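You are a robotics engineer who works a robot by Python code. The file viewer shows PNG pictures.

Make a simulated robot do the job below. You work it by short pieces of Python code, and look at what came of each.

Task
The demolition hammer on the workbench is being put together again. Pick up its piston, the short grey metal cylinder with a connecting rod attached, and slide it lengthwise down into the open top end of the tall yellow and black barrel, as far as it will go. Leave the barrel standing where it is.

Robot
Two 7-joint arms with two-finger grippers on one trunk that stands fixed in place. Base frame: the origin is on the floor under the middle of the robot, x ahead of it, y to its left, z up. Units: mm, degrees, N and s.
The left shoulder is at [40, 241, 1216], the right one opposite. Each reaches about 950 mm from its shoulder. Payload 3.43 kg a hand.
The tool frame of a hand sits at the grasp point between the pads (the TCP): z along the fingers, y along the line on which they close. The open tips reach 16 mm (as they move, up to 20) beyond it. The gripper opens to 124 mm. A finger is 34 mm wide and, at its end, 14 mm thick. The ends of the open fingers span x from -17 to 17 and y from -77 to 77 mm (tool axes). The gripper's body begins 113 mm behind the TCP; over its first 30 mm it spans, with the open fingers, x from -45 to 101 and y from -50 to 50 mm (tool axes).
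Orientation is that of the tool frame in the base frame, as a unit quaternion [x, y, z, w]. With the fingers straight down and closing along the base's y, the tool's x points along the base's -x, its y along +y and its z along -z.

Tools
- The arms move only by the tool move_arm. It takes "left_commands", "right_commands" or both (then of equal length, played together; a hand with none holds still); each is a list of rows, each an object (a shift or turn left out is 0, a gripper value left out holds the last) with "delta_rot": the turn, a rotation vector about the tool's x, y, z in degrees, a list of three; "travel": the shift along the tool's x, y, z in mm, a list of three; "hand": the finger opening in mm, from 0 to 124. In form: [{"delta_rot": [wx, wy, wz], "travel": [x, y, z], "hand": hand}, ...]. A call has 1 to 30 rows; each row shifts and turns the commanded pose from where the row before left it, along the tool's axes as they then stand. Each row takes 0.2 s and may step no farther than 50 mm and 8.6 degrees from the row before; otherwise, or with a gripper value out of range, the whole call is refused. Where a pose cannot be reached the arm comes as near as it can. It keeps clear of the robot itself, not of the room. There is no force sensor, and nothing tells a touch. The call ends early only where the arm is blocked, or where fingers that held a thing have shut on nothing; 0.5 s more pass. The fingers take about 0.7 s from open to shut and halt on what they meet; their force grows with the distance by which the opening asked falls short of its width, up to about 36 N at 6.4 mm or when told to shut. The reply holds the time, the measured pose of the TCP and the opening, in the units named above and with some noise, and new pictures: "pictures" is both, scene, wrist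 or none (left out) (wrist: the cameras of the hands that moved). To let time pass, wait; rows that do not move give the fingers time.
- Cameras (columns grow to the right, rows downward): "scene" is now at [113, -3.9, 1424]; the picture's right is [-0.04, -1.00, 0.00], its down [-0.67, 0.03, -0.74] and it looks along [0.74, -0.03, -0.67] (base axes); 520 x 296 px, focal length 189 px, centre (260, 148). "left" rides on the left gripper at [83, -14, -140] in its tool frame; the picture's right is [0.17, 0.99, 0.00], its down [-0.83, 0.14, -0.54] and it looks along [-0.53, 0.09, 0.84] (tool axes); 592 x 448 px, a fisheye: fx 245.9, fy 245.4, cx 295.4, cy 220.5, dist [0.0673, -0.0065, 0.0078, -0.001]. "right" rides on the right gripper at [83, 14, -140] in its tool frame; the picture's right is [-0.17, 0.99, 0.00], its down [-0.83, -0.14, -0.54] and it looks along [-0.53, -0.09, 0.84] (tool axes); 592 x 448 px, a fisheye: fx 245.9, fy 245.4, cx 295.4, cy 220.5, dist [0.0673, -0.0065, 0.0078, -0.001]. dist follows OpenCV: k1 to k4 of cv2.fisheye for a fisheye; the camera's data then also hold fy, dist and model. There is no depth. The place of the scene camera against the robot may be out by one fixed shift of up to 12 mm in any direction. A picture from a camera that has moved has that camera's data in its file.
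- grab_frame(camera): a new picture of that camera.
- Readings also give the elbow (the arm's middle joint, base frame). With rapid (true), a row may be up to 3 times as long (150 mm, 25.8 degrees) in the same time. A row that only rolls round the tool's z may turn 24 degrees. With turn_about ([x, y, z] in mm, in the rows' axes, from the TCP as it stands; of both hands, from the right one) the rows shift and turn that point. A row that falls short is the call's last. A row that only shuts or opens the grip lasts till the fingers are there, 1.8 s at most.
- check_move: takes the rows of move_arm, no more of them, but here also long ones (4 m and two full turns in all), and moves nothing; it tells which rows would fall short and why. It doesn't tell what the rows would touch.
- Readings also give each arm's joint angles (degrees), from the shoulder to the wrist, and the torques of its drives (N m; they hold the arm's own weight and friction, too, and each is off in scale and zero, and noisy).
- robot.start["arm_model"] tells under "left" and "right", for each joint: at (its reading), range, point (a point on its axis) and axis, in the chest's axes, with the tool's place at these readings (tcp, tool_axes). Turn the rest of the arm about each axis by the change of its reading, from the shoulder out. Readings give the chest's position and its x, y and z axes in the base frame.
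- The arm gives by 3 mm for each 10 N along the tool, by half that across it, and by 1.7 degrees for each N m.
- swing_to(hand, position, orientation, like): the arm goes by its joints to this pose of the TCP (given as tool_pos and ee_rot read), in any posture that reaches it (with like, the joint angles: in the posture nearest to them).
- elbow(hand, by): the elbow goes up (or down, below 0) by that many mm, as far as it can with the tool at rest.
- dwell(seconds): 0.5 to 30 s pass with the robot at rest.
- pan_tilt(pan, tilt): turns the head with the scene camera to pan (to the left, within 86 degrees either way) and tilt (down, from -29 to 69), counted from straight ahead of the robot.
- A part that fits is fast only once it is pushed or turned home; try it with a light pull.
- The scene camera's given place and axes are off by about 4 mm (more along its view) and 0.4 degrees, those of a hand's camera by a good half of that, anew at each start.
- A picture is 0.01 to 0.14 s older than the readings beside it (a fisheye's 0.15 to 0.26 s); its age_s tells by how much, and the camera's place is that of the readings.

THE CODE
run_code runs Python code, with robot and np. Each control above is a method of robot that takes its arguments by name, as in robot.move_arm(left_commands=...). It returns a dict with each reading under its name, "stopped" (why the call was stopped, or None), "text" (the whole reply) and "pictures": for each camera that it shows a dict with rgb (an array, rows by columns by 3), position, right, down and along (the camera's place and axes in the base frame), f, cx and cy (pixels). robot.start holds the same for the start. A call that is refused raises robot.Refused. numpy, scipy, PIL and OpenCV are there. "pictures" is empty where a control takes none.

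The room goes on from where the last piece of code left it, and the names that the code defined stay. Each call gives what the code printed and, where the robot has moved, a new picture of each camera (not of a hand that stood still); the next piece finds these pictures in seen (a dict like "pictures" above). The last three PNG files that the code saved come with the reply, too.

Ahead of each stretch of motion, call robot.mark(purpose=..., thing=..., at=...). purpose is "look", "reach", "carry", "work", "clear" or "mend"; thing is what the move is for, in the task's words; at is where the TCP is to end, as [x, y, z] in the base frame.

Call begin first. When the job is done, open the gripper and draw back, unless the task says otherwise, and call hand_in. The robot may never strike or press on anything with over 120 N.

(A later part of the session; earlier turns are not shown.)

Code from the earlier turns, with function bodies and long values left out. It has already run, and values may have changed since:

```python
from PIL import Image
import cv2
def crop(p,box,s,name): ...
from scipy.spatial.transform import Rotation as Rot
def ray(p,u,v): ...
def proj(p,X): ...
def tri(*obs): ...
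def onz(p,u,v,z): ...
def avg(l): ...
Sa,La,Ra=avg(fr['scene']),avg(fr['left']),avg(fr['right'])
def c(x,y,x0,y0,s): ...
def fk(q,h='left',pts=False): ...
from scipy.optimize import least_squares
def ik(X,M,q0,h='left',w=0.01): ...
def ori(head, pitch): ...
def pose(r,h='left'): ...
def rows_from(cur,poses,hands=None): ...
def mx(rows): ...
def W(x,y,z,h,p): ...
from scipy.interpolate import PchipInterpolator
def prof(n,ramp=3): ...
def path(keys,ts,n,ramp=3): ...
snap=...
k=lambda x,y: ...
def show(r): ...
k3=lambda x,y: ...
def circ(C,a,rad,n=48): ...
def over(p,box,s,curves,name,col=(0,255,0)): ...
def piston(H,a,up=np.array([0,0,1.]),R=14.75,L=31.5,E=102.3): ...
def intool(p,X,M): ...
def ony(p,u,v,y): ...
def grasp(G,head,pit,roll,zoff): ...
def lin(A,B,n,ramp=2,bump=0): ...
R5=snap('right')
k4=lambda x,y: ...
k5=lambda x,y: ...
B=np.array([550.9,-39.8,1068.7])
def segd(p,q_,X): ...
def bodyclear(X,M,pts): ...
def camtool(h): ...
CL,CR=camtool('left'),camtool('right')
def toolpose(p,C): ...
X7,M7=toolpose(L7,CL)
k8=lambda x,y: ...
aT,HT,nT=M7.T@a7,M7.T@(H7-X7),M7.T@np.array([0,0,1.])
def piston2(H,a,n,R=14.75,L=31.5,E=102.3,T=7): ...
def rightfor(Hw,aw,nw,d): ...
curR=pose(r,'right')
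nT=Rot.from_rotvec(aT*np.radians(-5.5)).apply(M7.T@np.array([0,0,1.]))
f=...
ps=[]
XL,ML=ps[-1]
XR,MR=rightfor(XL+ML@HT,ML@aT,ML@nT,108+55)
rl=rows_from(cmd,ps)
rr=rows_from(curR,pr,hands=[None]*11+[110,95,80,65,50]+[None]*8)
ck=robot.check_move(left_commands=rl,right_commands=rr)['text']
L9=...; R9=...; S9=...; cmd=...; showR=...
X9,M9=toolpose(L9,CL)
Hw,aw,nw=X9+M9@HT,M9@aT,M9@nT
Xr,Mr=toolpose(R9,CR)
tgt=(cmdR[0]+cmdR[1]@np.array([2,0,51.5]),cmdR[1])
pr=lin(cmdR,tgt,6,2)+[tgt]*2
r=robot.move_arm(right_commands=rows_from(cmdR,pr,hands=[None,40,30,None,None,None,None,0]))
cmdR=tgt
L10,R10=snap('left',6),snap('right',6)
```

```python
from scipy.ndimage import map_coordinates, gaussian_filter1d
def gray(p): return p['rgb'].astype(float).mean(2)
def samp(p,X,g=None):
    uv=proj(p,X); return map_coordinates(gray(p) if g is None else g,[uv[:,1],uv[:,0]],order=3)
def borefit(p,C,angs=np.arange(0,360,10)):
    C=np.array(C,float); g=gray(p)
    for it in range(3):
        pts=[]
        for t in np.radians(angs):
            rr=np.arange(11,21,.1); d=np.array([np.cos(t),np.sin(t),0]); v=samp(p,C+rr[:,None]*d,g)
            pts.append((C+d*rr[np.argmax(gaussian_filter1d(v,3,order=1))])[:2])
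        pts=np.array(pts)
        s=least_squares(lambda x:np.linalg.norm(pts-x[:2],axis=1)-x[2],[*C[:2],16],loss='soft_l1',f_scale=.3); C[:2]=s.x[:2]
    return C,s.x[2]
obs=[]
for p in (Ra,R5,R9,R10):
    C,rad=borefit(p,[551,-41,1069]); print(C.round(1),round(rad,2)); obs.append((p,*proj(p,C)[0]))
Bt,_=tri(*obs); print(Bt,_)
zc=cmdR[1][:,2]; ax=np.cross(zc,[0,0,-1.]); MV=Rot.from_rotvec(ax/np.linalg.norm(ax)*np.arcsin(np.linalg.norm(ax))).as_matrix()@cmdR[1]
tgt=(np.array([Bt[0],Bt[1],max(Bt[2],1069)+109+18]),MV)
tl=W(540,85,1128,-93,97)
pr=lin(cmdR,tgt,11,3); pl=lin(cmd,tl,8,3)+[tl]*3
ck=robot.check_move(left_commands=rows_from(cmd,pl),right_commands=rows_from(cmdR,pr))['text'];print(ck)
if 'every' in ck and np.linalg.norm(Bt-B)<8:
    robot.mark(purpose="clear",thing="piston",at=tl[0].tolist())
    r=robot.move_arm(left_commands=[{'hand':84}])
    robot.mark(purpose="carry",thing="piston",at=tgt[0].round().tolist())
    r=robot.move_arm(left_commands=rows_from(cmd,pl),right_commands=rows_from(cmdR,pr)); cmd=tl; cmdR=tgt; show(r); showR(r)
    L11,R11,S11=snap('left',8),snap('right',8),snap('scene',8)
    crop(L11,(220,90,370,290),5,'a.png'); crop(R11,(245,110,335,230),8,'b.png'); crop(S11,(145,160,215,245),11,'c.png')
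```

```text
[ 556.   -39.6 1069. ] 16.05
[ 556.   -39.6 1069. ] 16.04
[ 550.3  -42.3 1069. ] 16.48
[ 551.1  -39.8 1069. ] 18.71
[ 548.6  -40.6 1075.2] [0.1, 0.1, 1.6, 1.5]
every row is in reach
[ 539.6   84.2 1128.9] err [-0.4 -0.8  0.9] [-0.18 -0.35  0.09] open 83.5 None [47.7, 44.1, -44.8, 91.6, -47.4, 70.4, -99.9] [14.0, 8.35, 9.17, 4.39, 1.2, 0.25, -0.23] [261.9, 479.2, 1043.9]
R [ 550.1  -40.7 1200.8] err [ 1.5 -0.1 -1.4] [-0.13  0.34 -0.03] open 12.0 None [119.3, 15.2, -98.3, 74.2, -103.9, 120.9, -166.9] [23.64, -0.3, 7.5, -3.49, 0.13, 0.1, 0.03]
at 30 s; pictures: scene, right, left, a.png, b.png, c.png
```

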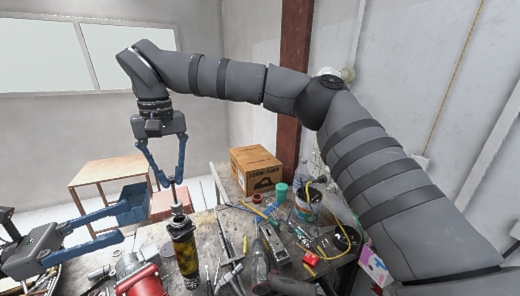

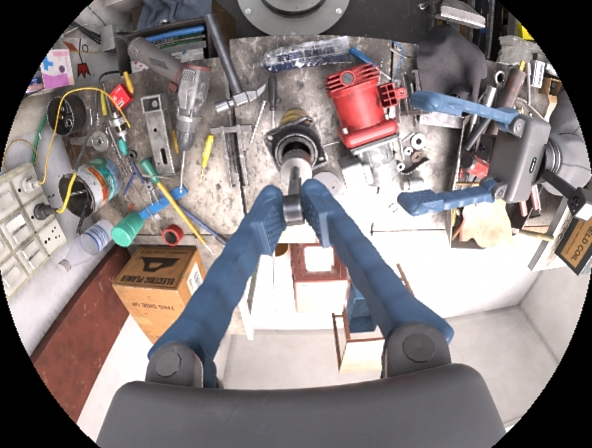

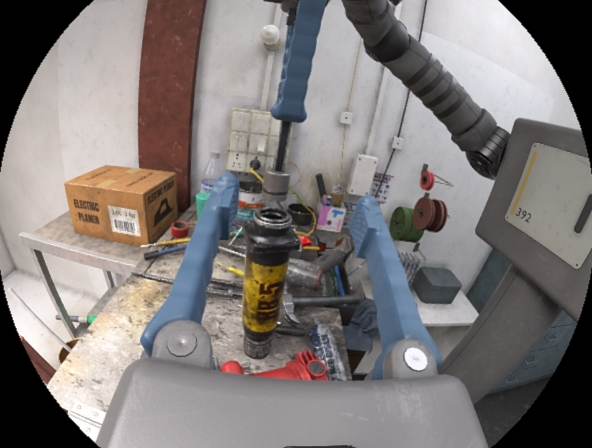

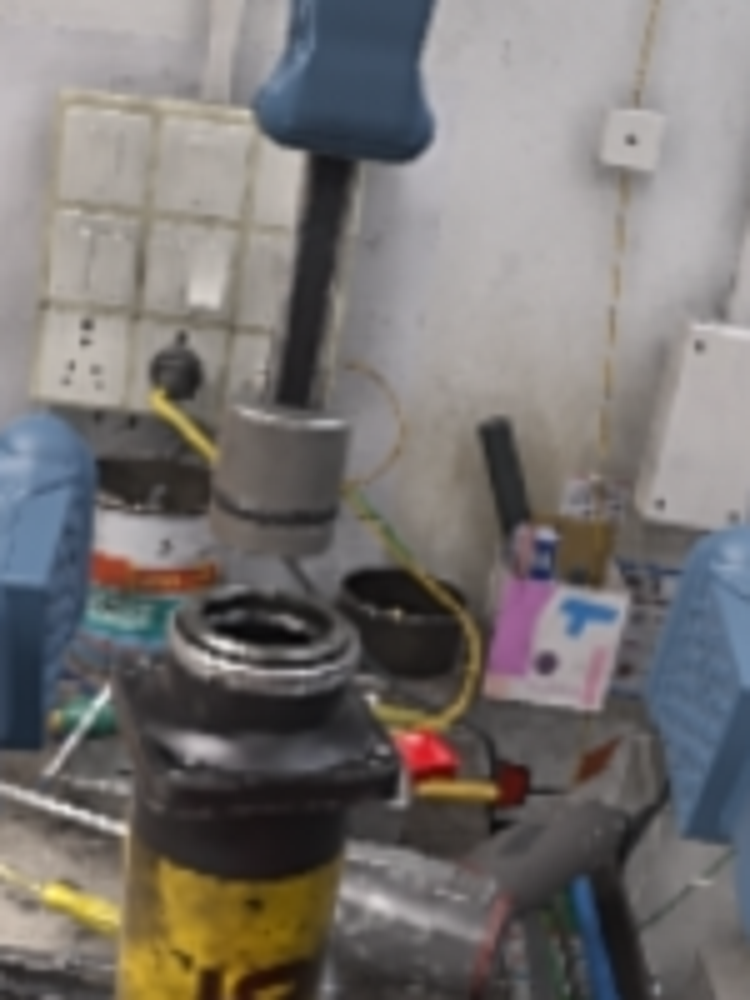

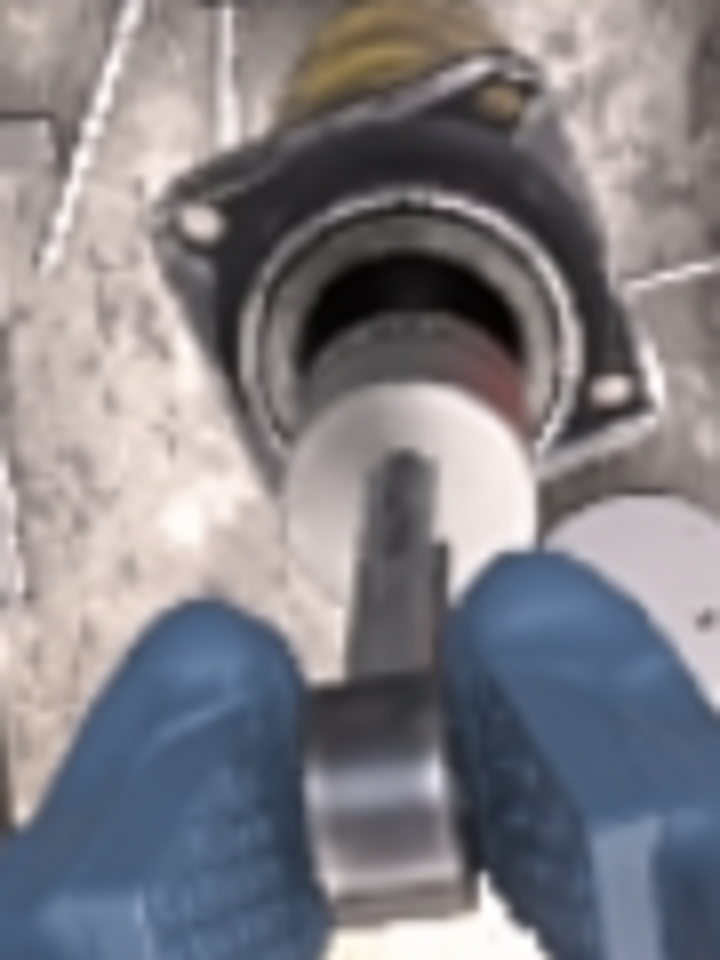

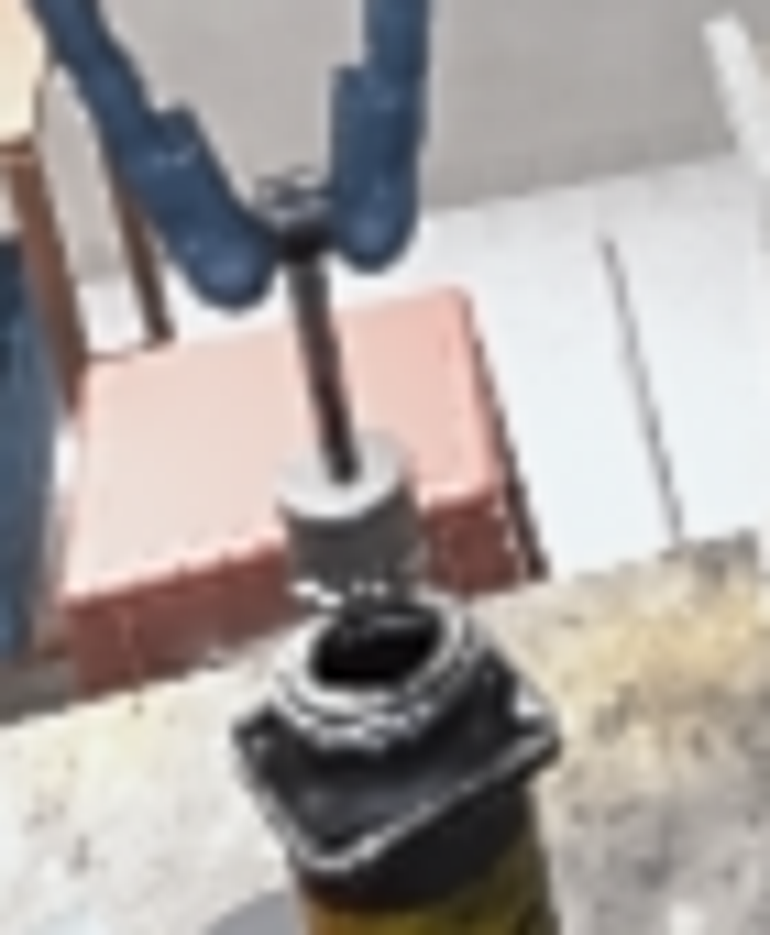

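```python
def rectV(p,C,z0,z1,w,s,name,lines=(0,-15,15)):
    d=np.array(C)-p['position']; d[2]=0; d/=np.linalg.norm(d); e=np.cross(d,[0,0,1.])
    us=np.arange(-w,w,1/s); zs=np.arange(z1,z0,-1/s); U,Z=np.meshgrid(us,zs)
    X=np.array([C[0],C[1],0])+U[...,None]*e+Z[...,None]*np.array([0,0,1.])
    uv=proj(p,X.reshape(-1,3)).reshape(*U.shape,2).astype(np.float32)
    im=cv2.remap(p['rgb'],uv[...,0],uv[...,1],cv2.INTER_CUBIC); raw=im.copy()
    for l in lines: im[::3,int(round((l+w)*s))]=(0,255,0)
    for z in range(int(z0/10+1)*10,int(z1),10): cv2.putText(im,'-%d'%z,(0,int((z1-z)*s)+4),0,.4,(255,0,0),1)
    Image.fromarray(im).save(name); return raw,us,zs,e
def rectH(p,C,z,w,s,rads):
    us=np.arange(-w,w,1/s); U,V=np.meshgrid(us,us)
    X=np.stack([C[0]+V,C[1]+U,0*U+z],-1)
    uv=proj(p,X.reshape(-1,3)).reshape(*U.shape,2).astype(np.float32)
    im=cv2.remap(p['rgb'],uv[...,0],uv[...,1],cv2.INTER_CUBIC)
    for q in rads: cv2.circle(im,(int(w*s),int(w*s)),int(q*s),(0,255,0),1)
    return im
def fitcirc(p,C,r0,r1,angs,sign=1,ridge=False):
    C=np.array(C,float); g=gray(p)
    for it in range(3):
        pts=[]
        for t in np.radians(angs):
            rr=np.arange(r0,r1,.05); d=np.array([np.cos(t),np.sin(t),0]); v=samp(p,C+rr[:,None]*d,g)
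            pts.append((C+d*rr[np.argmax(sign*gaussian_filter1d(v,5,order=0 if ridge else 1,mode='nearest'))])[:2])
        pts=np.array(pts)
        s=least_squares(lambda x:np.linalg.norm(pts-x[:2],axis=1)-x[2],[*C[:2],(r0+r1)/2],loss='soft_l1',f_scale=.2); C[:2]=s.x[:2]
    return C.round(2),round(s.x[2],2),round(np.std(s.fun),2)
b1=fitcirc(R11,[549,-41,1073],13,19,np.arange(105,256,6)); b2=fitcirc(R11,[549,-41,1073],20.5,26,np.arange(70,291,6),ridge=True); print(b1,b2)
p1=fitcirc(R11,[549,-41,1123],12,18,np.arange(115,250,6),sign=-1); print(p1)
Bc,e_=tri((R11,*proj(R11,b1[0])[0]),(L11,*c(264,622,220,90,5))); print('bore',Bc,e_)
Pc,e_=tri((R11,*proj(R11,p1[0])[0]),(L11,*c(288,412,220,90,5))); print('rear',Pc,e_)
o=rectV(L11,Bc,1020,1190,45,6,'a.png',(0,-15,15,-23.5,23.5)); print(o[3])
o=rectV(R11,Bc,1000,1230,35,4.5,'b.png',(0,-15,15)); print(o[3])
Image.fromarray(np.hstack([rectH(R11,Bc,Bc[2],28,10,[16,23]),rectH(R11,Bc,Pc[2],28,10,[15])])).save('c.png')
```

```text
(array([ 549.01,  -42.12, 1073.  ]), np.float64(16.35), np.float64(0.13)) (array([ 547.85,  -42.17, 1073.  ]), np.float64(22.71), np.float64(0.16))
(array([ 550.82,  -42.52, 1123.  ]), np.float64(14.89), np.float64(0.56))
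bore [ 548.5  -41.9 1069.3] [1.6, 1.6]
rear [ 549.4  -42.3 1122.5] [1.5, 1.5]
[-0.99927081  0.03818174  0.        ]
[-0.09353132 -0.99561634  0.        ]
at 30 s; pictures: a.png, b.png, c.png
```

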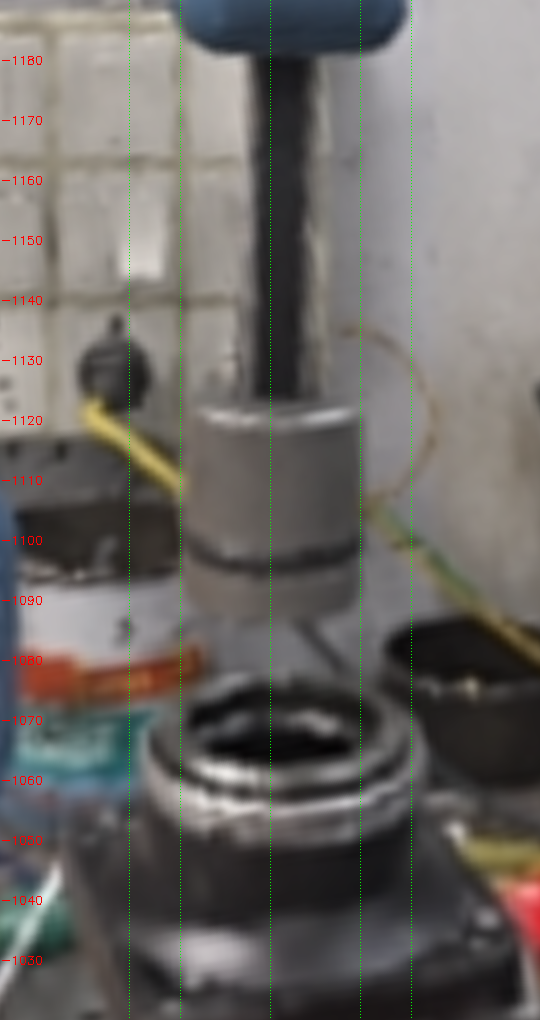

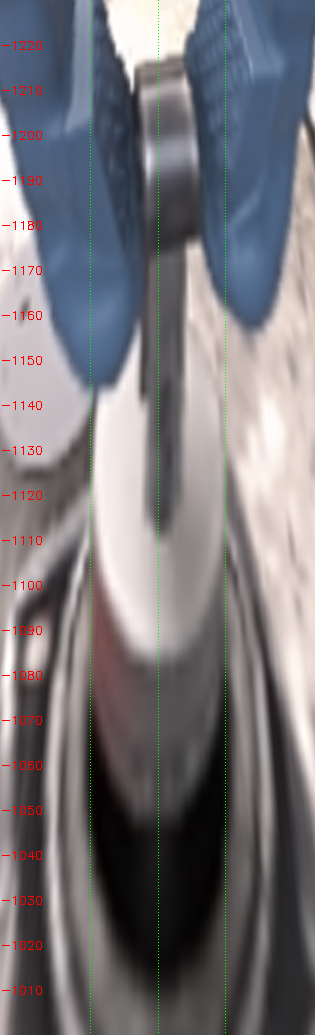

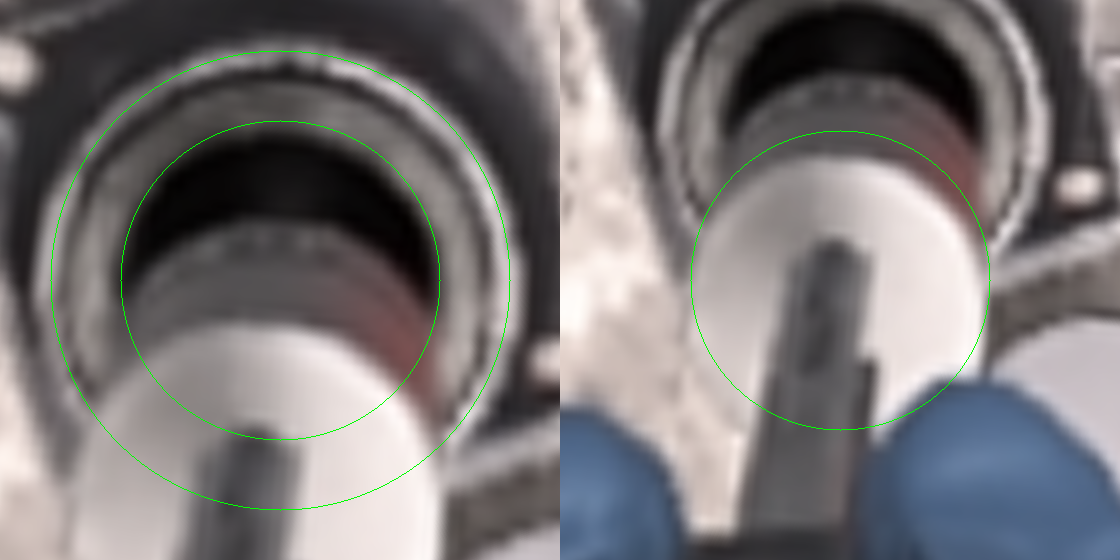

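```python
Rc=Rot.from_rotvec(np.radians([-0.9,1.2,0])).as_matrix()
head=cmdR[0]+cmdR[1][:,2]*110+np.array([-2.3,0.2,-19])
tgt=(head-Rc@cmdR[1][:,2]*110,Rc@cmdR[1]); print(tgt[0]-cmdR[0])
pr=lin(cmdR,tgt,5,2)
ck=robot.check_move(right_commands=rows_from(cmdR,pr+[(tgt[0]-[0,0,d],tgt[1]) for d in range(10,100,10)]))['text'];print(ck)
if 'every' in ck:
    robot.mark(purpose="carry",thing="piston",at=tgt[0].round().tolist())
    r=robot.move_arm(right_commands=rows_from(cmdR,pr)); cmdR=tgt; showR(r)
    L12,R12=snap('left',8),snap('right',8)
    rectV(L12,Bc+[-2.9,0,0],1020,1180,45,6,'a.png',(0,-15,15,-23.5,23.5))
    rectV(R12,Bc,980,1210,35,4.5,'b.png',(0,-15,15))
    b2=fitcirc(R12,[549,-42,1069],20.5,26,np.arange(70,291,6),ridge=True); p1=fitcirc(R12,[549,-42,1104],12,18,np.arange(115,250,6),sign=-1); print(b2,p1)
    Image.fromarray(np.hstack([rectH(R12,b2[0],1069,28,10,[16,23]),rectH(R12,b2[0],1104,28,10,[15])])).save('c.png')
```

```text
[ 3.57145109e-03  1.92767859e+00 -1.90376943e+01]
every row is in reach
R [ 550.3  -39.2 1181.7] err [ 1.7 -0.5 -1.5] [ 0.17 -0.08  0.2 ] open 12.0 None [117.8, 14.7, -98.8, 74.6, -104.0, 120.0, -166.0] [22.84, -0.02, 7.76, -3.49, 0.06, -0.03, 0.1]
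(array([ 548.95,  -40.8 , 1069.  ]), np.float64(23.04), np.float64(0.16)) (array([ 550.27,  -40.67, 1104.  ]), np.float64(14.9), np.float64(0.14))
at 31 s; pictures: scene, right, a.png, b.png, c.png
```

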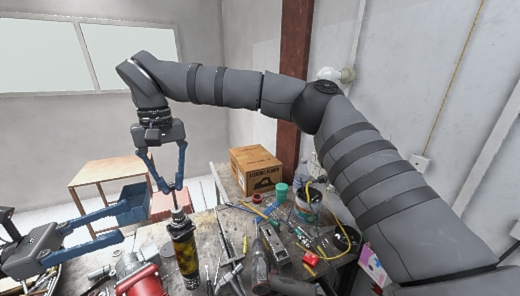

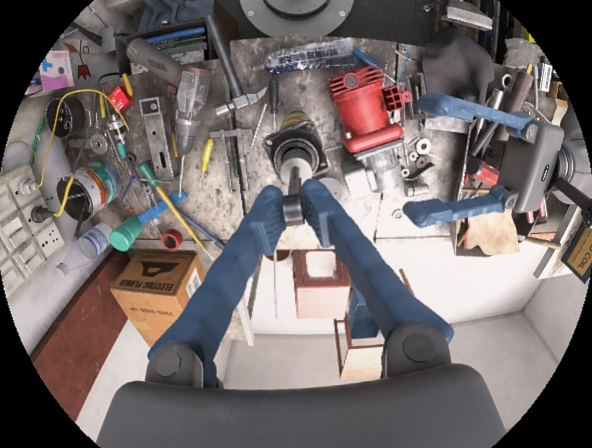

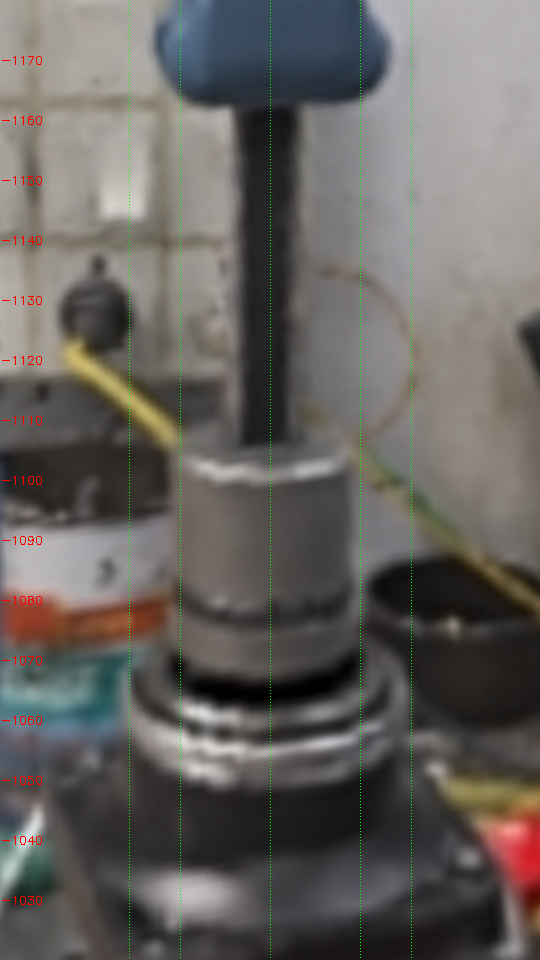

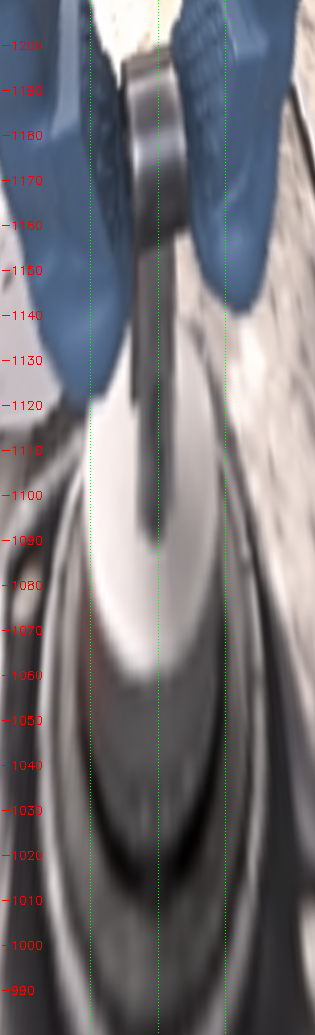

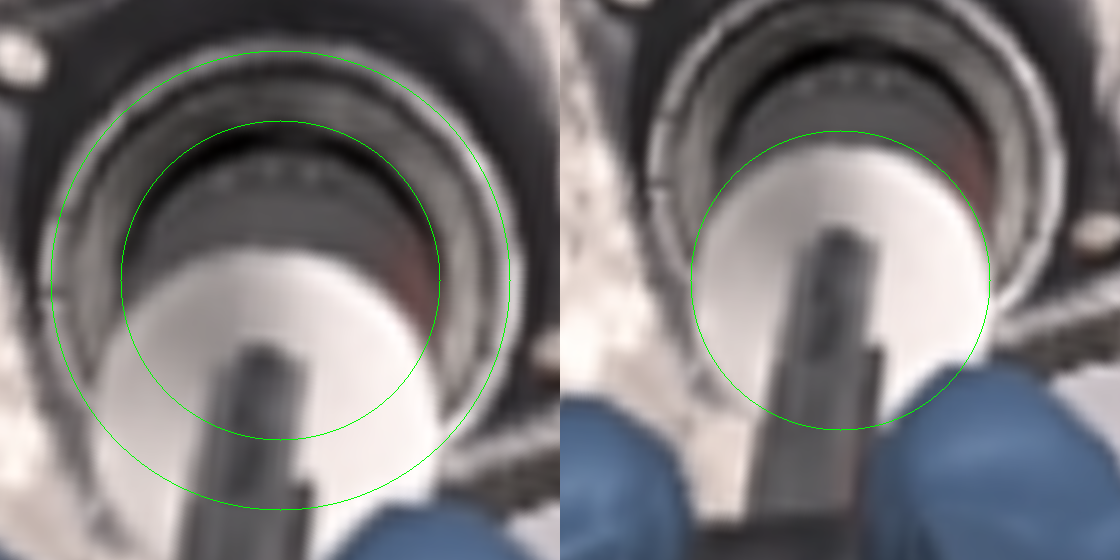

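```python
robot.mark(purpose="work",thing="piston",at=(cmdR[0]+[-.8,0,-20]).round().tolist())
pr=[(cmdR[0]+np.array(d),cmdR[1]) for d in ([-.7,0,-1],[-.8,0,-3],[-.8,0,-6],[-.8,0,-9],[-.8,0,-13],[-.8,0,-17],[-.8,0,-20])]
r=robot.move_arm(right_commands=rows_from(cmdR,pr)); cmdR=pr[-1]; showR(r)
L13,R13=snap('left',8),snap('right',8)
rectV(L13,Bc+[-2.9,0,0],1020,1180,45,6,'a.png',(0,-15,15,-23.5,23.5)); crop(R13,(245,110,345,230),7,'b.png')
```

```text
R [ 548.4  -38.8 1169.5] err [ 0.6 -0.1  6.3] [0.51 0.16 0.19] open 12.6 None [115.6, 15.6, -97.3, 76.5, -105.5, 119.2, -164.3] [17.87, -0.65, 5.09, -1.19, -0.09, -0.17, 0.15]
at 33 s; pictures: scene, right, a.png, b.png
```

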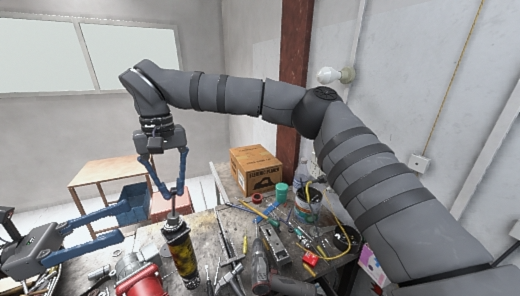

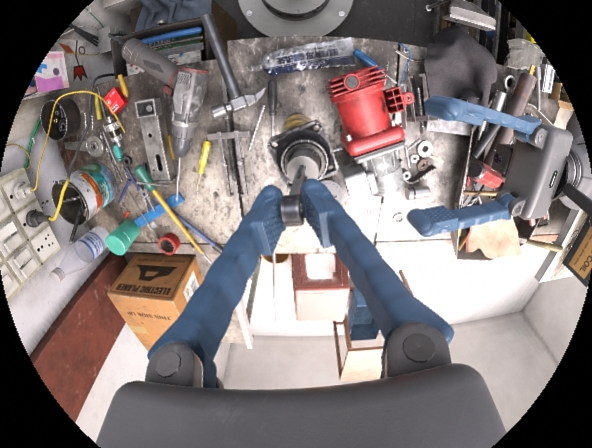

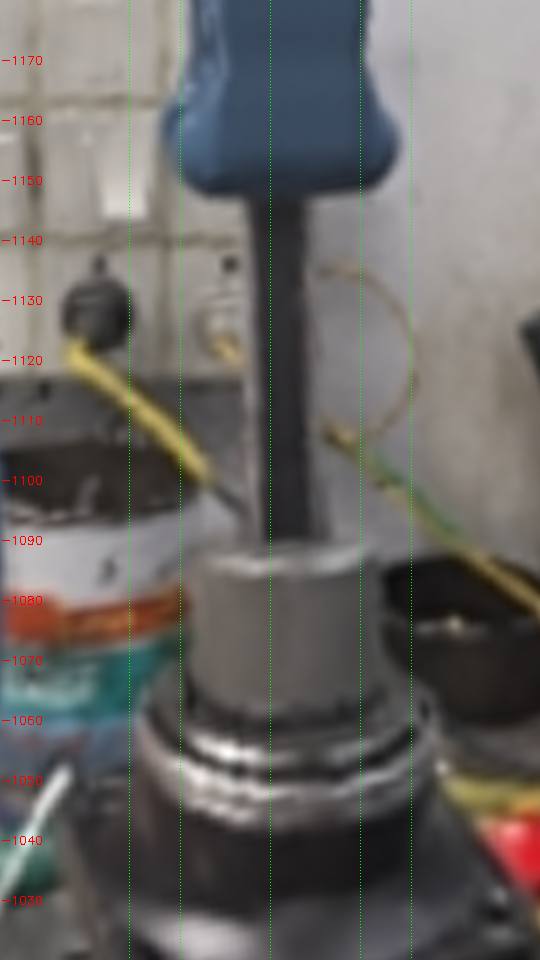

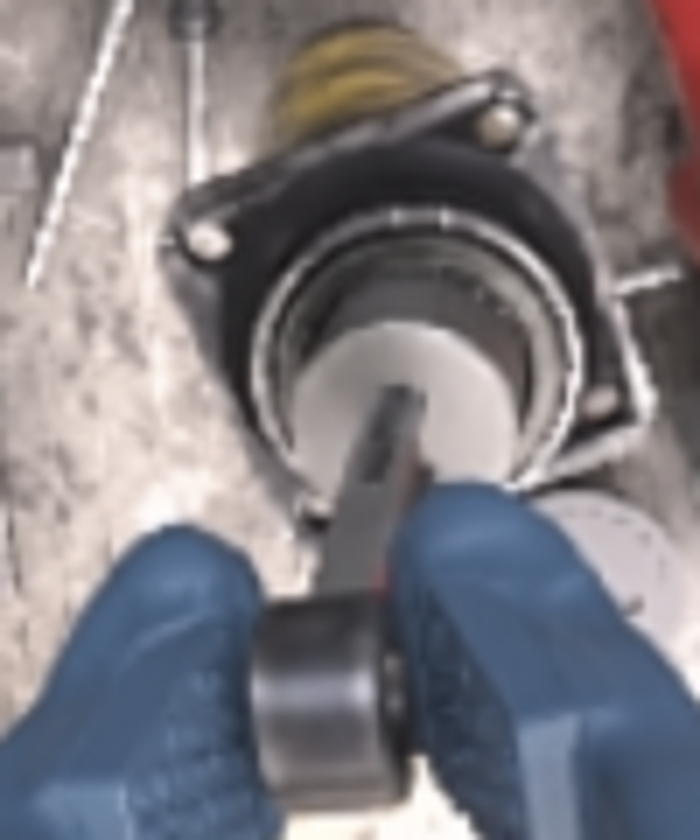

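```python
S13=snap('scene',8)
print(fitcirc(R13,[546,-30,1069],20,26,np.arange(70,291,6),ridge=True))
robot.mark(purpose="mend",thing="barrel",at=(cmdR[0]+[0,0,10]).round().tolist())
pr=[(cmdR[0]+np.array([0,0,d]),cmdR[1]) for d in (2,4,6,7.5,9,10)]
r=robot.move_arm(right_commands=rows_from(cmdR,pr)); cmdR=pr[-1]; showR(r)
L14,R14,S14=snap('left',8),snap('right',8),snap('scene',8)
print(fitcirc(R14,[548,-38,1069],20,26,np.arange(70,291,6),ridge=True))
rectV(L14,Bc+[-2.9,0,0],1020,1180,45,6,'a.png',(0,-15,15,-23.5,23.5)); crop(R14,(245,110,345,230),7,'b.png')
def side(ps_,box,s,name):
    Image.fromarray(np.hstack([np.array(Image.fromarray(p['rgb']).crop(box).resize((int((box[2]-box[0])*s),int((box[3]-box[1])*s)),Image.BICUBIC)) for p in ps_])).save(name)
side([S11,S13,S14],(150,165,210,296),7,'c.png')
```

```text
(array([ 545.37,  -29.81, 1069.  ]), np.float64(23.07), np.float64(0.14))
R [ 549.2  -39.2 1171.8] err [ 1.4 -0.5 -1.4] [-0.3   0.13  0.08] open 12.0 None [116.3, 15.2, -97.9, 76.0, -105.5, 119.9, -164.9] [23.33, -0.45, 7.99, -2.15, 0.53, 0.14, 0.11]
(array([ 548.77,  -38.99, 1069.  ]), np.float64(23.22), np.float64(0.19))
at 35 s; pictures: scene, right, a.png, b.png, c.png
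```

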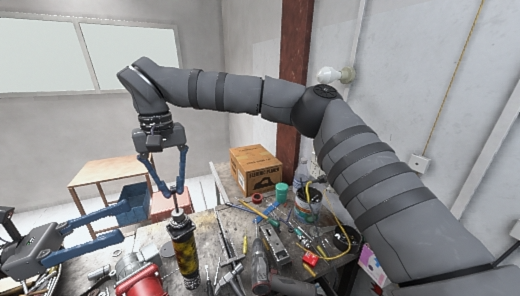

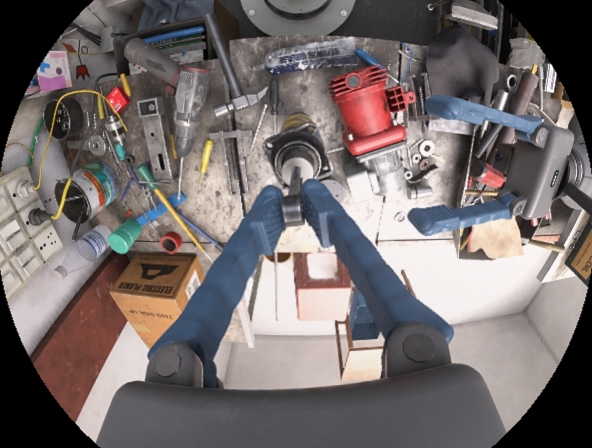

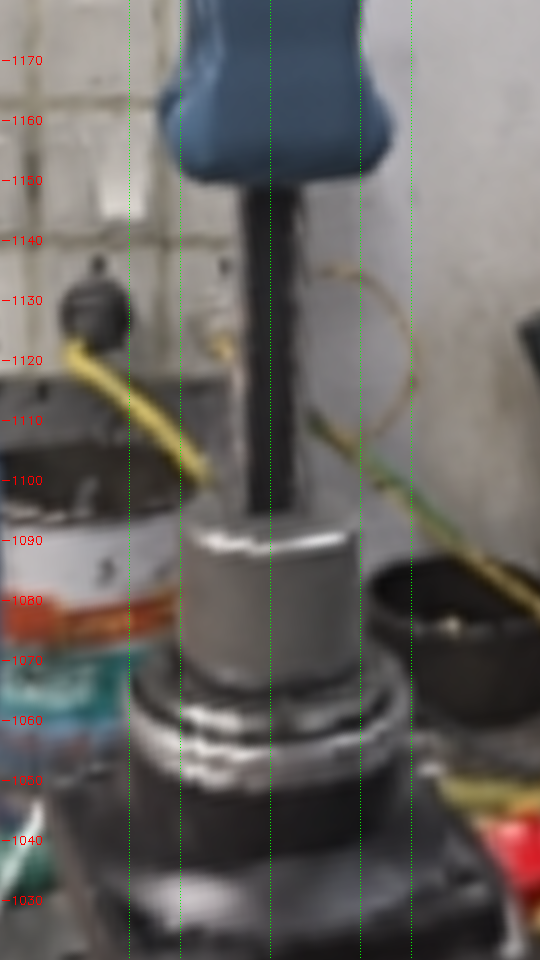

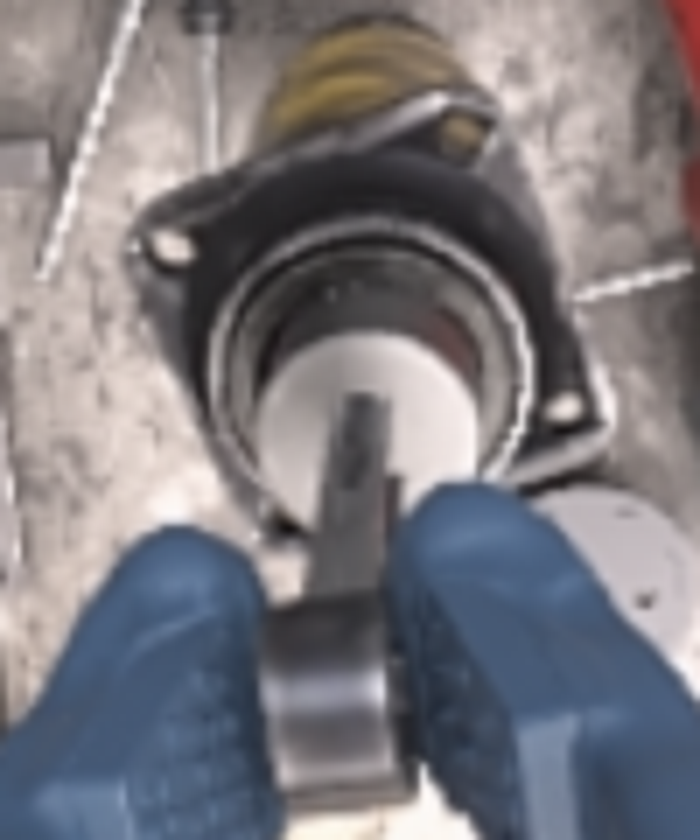

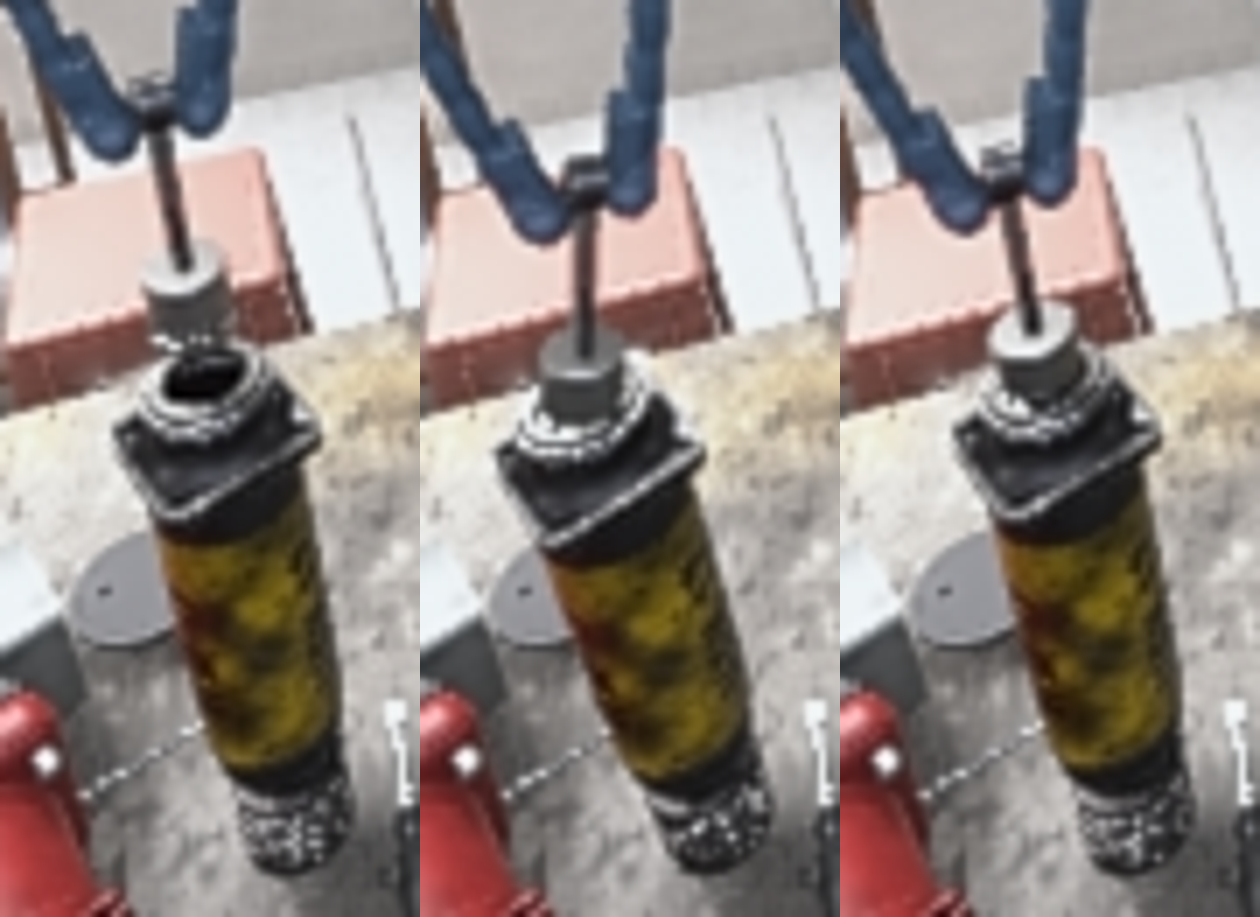

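```python
def gam(p,g):
    q=dict(p); q['rgb']=((p['rgb']/255.)**g*255).astype(np.uint8); return q
b9=fitcirc(R9,[550,-42,1069],13,19,np.arange(0,360,6)); print(b9,fitcirc(R9,[550,-42,1069],21,26,np.arange(70,291,6),ridge=True))
b10=fitcirc(R10,[551,-40,1069],13,19,np.arange(0,360,6)); print(b10)
Image.fromarray(np.hstack([rectH(gam(R9,.45),b9[0],1069,27,10,[]),rectH(gam(R10,.45),b10[0],1069,27,10,[])])).save('a.png')
side([gam(L11,.7),gam(L14,.7)],(248,165,302,235),11,'b.png')
for p,z in ((R11,1123),(R12,1104),(R14,1094)):
    b=fitcirc(p,[549,-41,1069],20.5,26,np.arange(70,291,4),ridge=True); q=fitcirc(p,[550,-40,z],12,17,np.arange(100,262,4),sign=-1)
    d=b[0]-p['position']; d[2]=0; d/=np.linalg.norm(d); e=np.array([-d[1],d[0],0])
    print(b,q,'lateral',round((q[0]-b[0])@e,2),'along',round((q[0]-b[0])@d,2))
Image.fromarray(np.hstack([rectH(gam(R14,.6),b[0],1069,28,10,[16.5,23]),rectH(R14,b[0],1094,28,10,[15])])).save('c.png')
```

```text
(array([ 550.35,  -42.29, 1069.  ]), np.float64(16.48), np.float64(0.13)) (array([ 549.01,  -42.36, 1069.  ]), np.float64(22.87), np.float64(0.16))
(array([ 550.44,  -43.14, 1069.  ]), np.float64(16.42), np.float64(0.2))
(array([ 548.97,  -42.27, 1069.  ]), np.float64(23.0), np.float64(0.37)) (array([ 550.53,  -42.45, 1123.  ]), np.float64(14.65), np.float64(0.14)) lateral -0.03 along 1.57
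(array([ 548.95,  -40.82, 1069.  ]), np.float64(23.05), np.float64(0.16)) (array([ 550.22,  -40.65, 1104.  ]), np.float64(14.87), np.float64(0.14)) lateral 0.34 along 1.23
(array([ 548.74,  -39.  , 1069.  ]), np.float64(23.2), np.float64(0.18)) (array([ 548.83,  -39.07, 1094.  ]), np.float64(15.02), np.float64(0.14)) lateral -0.06 along 0.1
at 35 s; pictures: a.png, b.png, c.png
```

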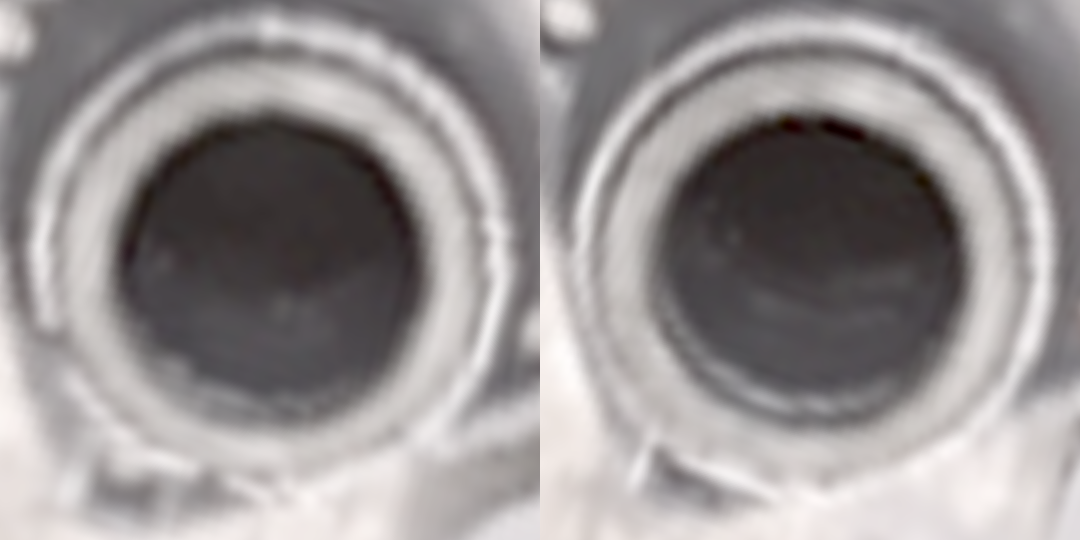

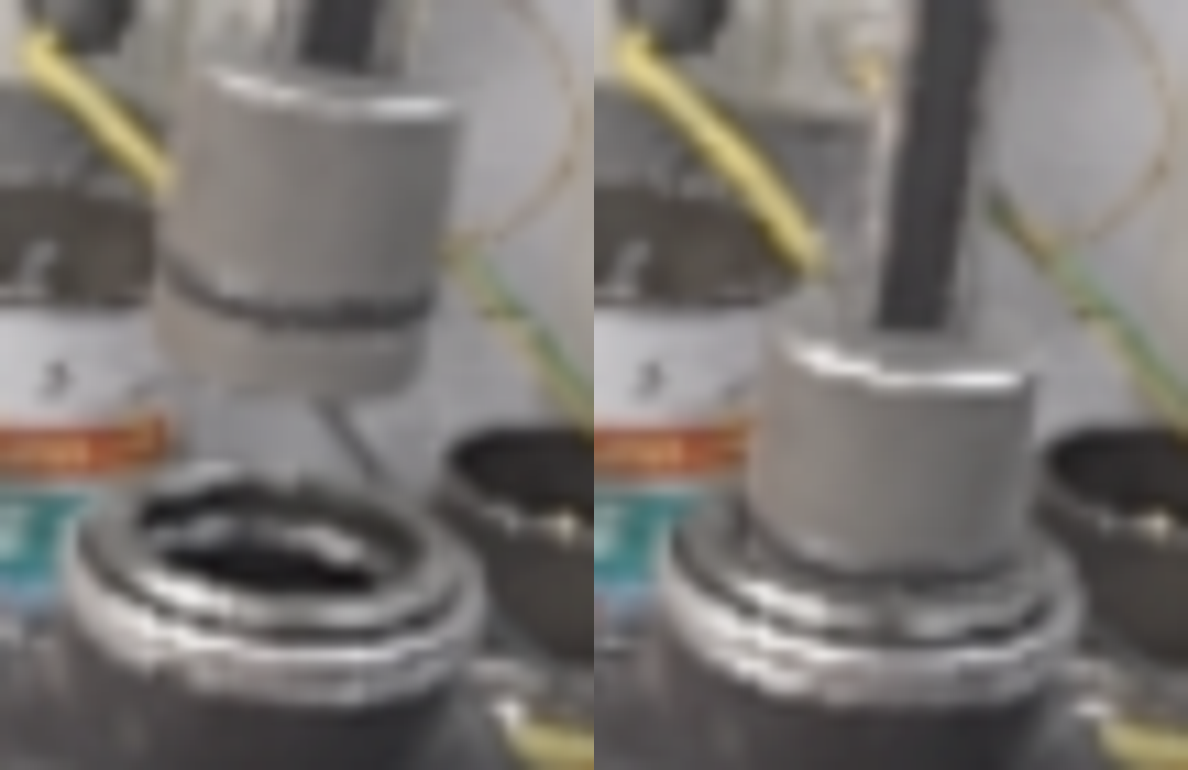

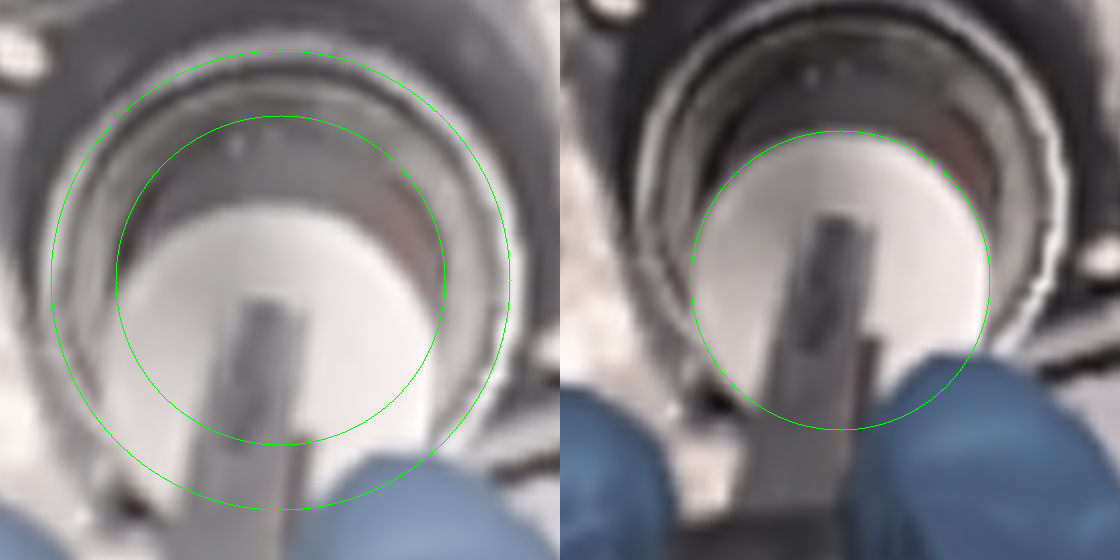

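```python
robot.mark(purpose="work",thing="piston",at=(cmdR[0]+[.15,-.5,-3.5]).round().tolist())
pr=[(cmdR[0]+np.array(d),cmdR[1]) for d in ([.15,-.5,0],[.15,-.5,-1],[.15,-.5,-2.2],[.15,-.5,-3.5])]
r=robot.move_arm(right_commands=rows_from(cmdR,pr)); cmdR=pr[-1]; showR(r)
L15,R15=snap('left',8),snap('right',8)
def off(p,z):
    b=fitcirc(p,[549,-40,1069],20.5,26,np.arange(70,291,4),ridge=True); q=fitcirc(p,[549.5,-40,z],12,17,np.arange(100,262,4),sign=-1)
    d=b[0]-p['position']; d[2]=0; d/=np.linalg.norm(d); e=np.array([-d[1],d[0],0])
    print(b,q,'lateral',round((q[0]-b[0])@e,2),'along',round((q[0]-b[0])@d,2))
off(R15,1090.5)
side([gam(L14,.7),gam(L15,.7)],(248,165,302,235),11,'a.png'); side([R14,R15],(260,125,340,230),7,'b.png')
```

```text
R [ 549.8  -39.9 1169.9] err [ 1.8 -0.7  0.2] [-0.07  0.14  0.2 ] open 12.0 None [116.0, 15.3, -97.9, 76.2, -105.5, 119.5, -164.6] [23.12, 0.55, 8.26, -2.66, 0.1, -0.04, 0.12]
(array([ 548.85,  -41.17, 1069.  ]), np.float64(23.02), np.float64(0.38)) (array([ 549.36,  -41.1 , 1090.5 ]), np.float64(15.01), np.float64(0.15)) lateral 0.14 along 0.5
at 36 s; pictures: scene, a.png, b.png
```

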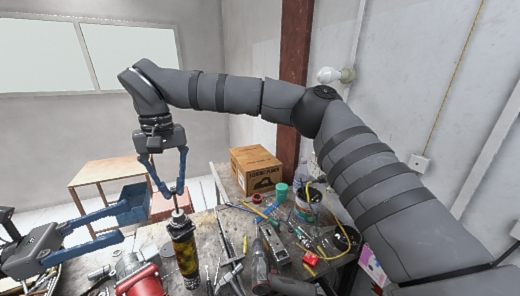

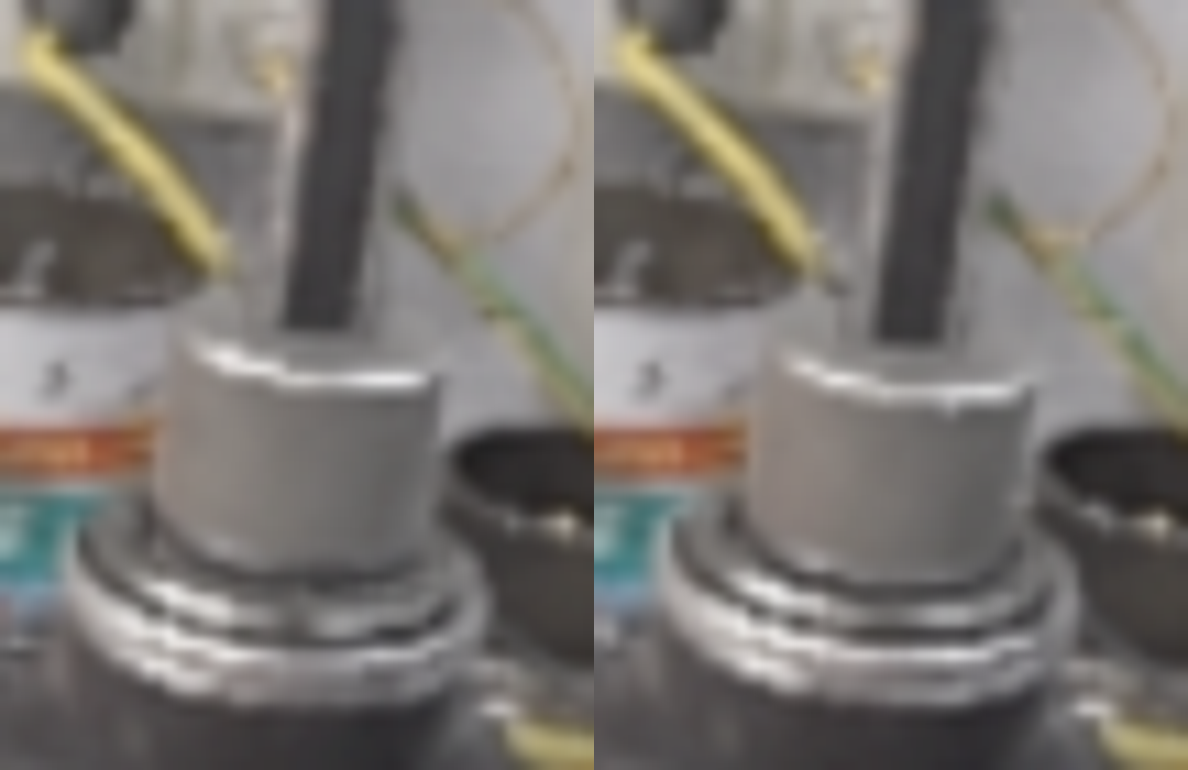

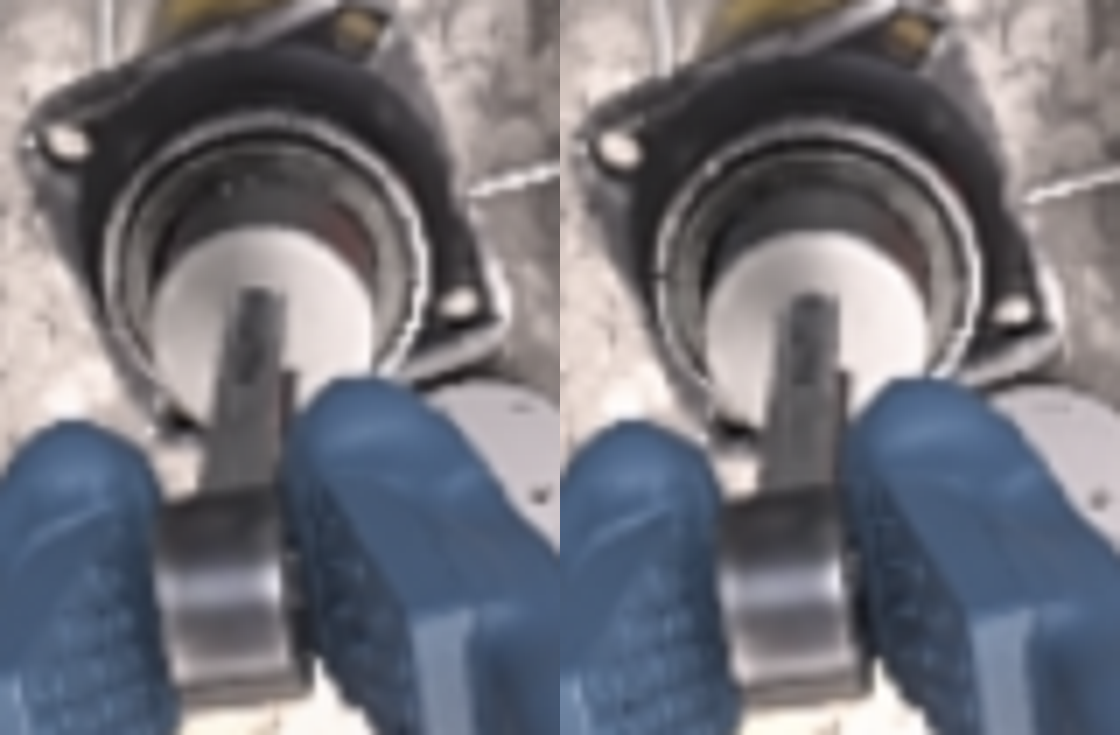

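```python
robot.mark(purpose="work",thing="piston",at=(cmdR[0]+[0,0,-3]).round().tolist())
pr=[(cmdR[0]+np.array([0,0,-d]),cmdR[1]) for d in (1,2,3)]
r=robot.move_arm(right_commands=rows_from(cmdR,pr)); cmdR=pr[-1]; showR(r)
L16,R16=snap('left',8),snap('right',8)
off(R16,r['right_tool_pos'][2]-78.5)
side([gam(L15,.7),gam(L16,.7)],(248,165,302,235),11,'a.png'); side([R15,R16],(260,125,340,230),7,'b.png')
```

```text
R [ 549.5  -40.4 1167.1] err [ 1.5 -1.2  0.4] [-0.07  0.14  0.2 ] open 12.0 None [115.8, 15.4, -97.8, 76.5, -105.5, 119.3, -164.3] [22.99, 0.66, 8.09, -2.51, 0.1, -0.05, 0.12]
(array([ 548.76,  -41.3 , 1069.  ]), np.float64(23.18), np.float64(0.14)) (array([ 548.92,  -41.15, 1088.6 ]), np.float64(15.05), np.float64(0.16)) lateral 0.17 along 0.14
at 37 s; pictures: scene, a.png, b.png
```

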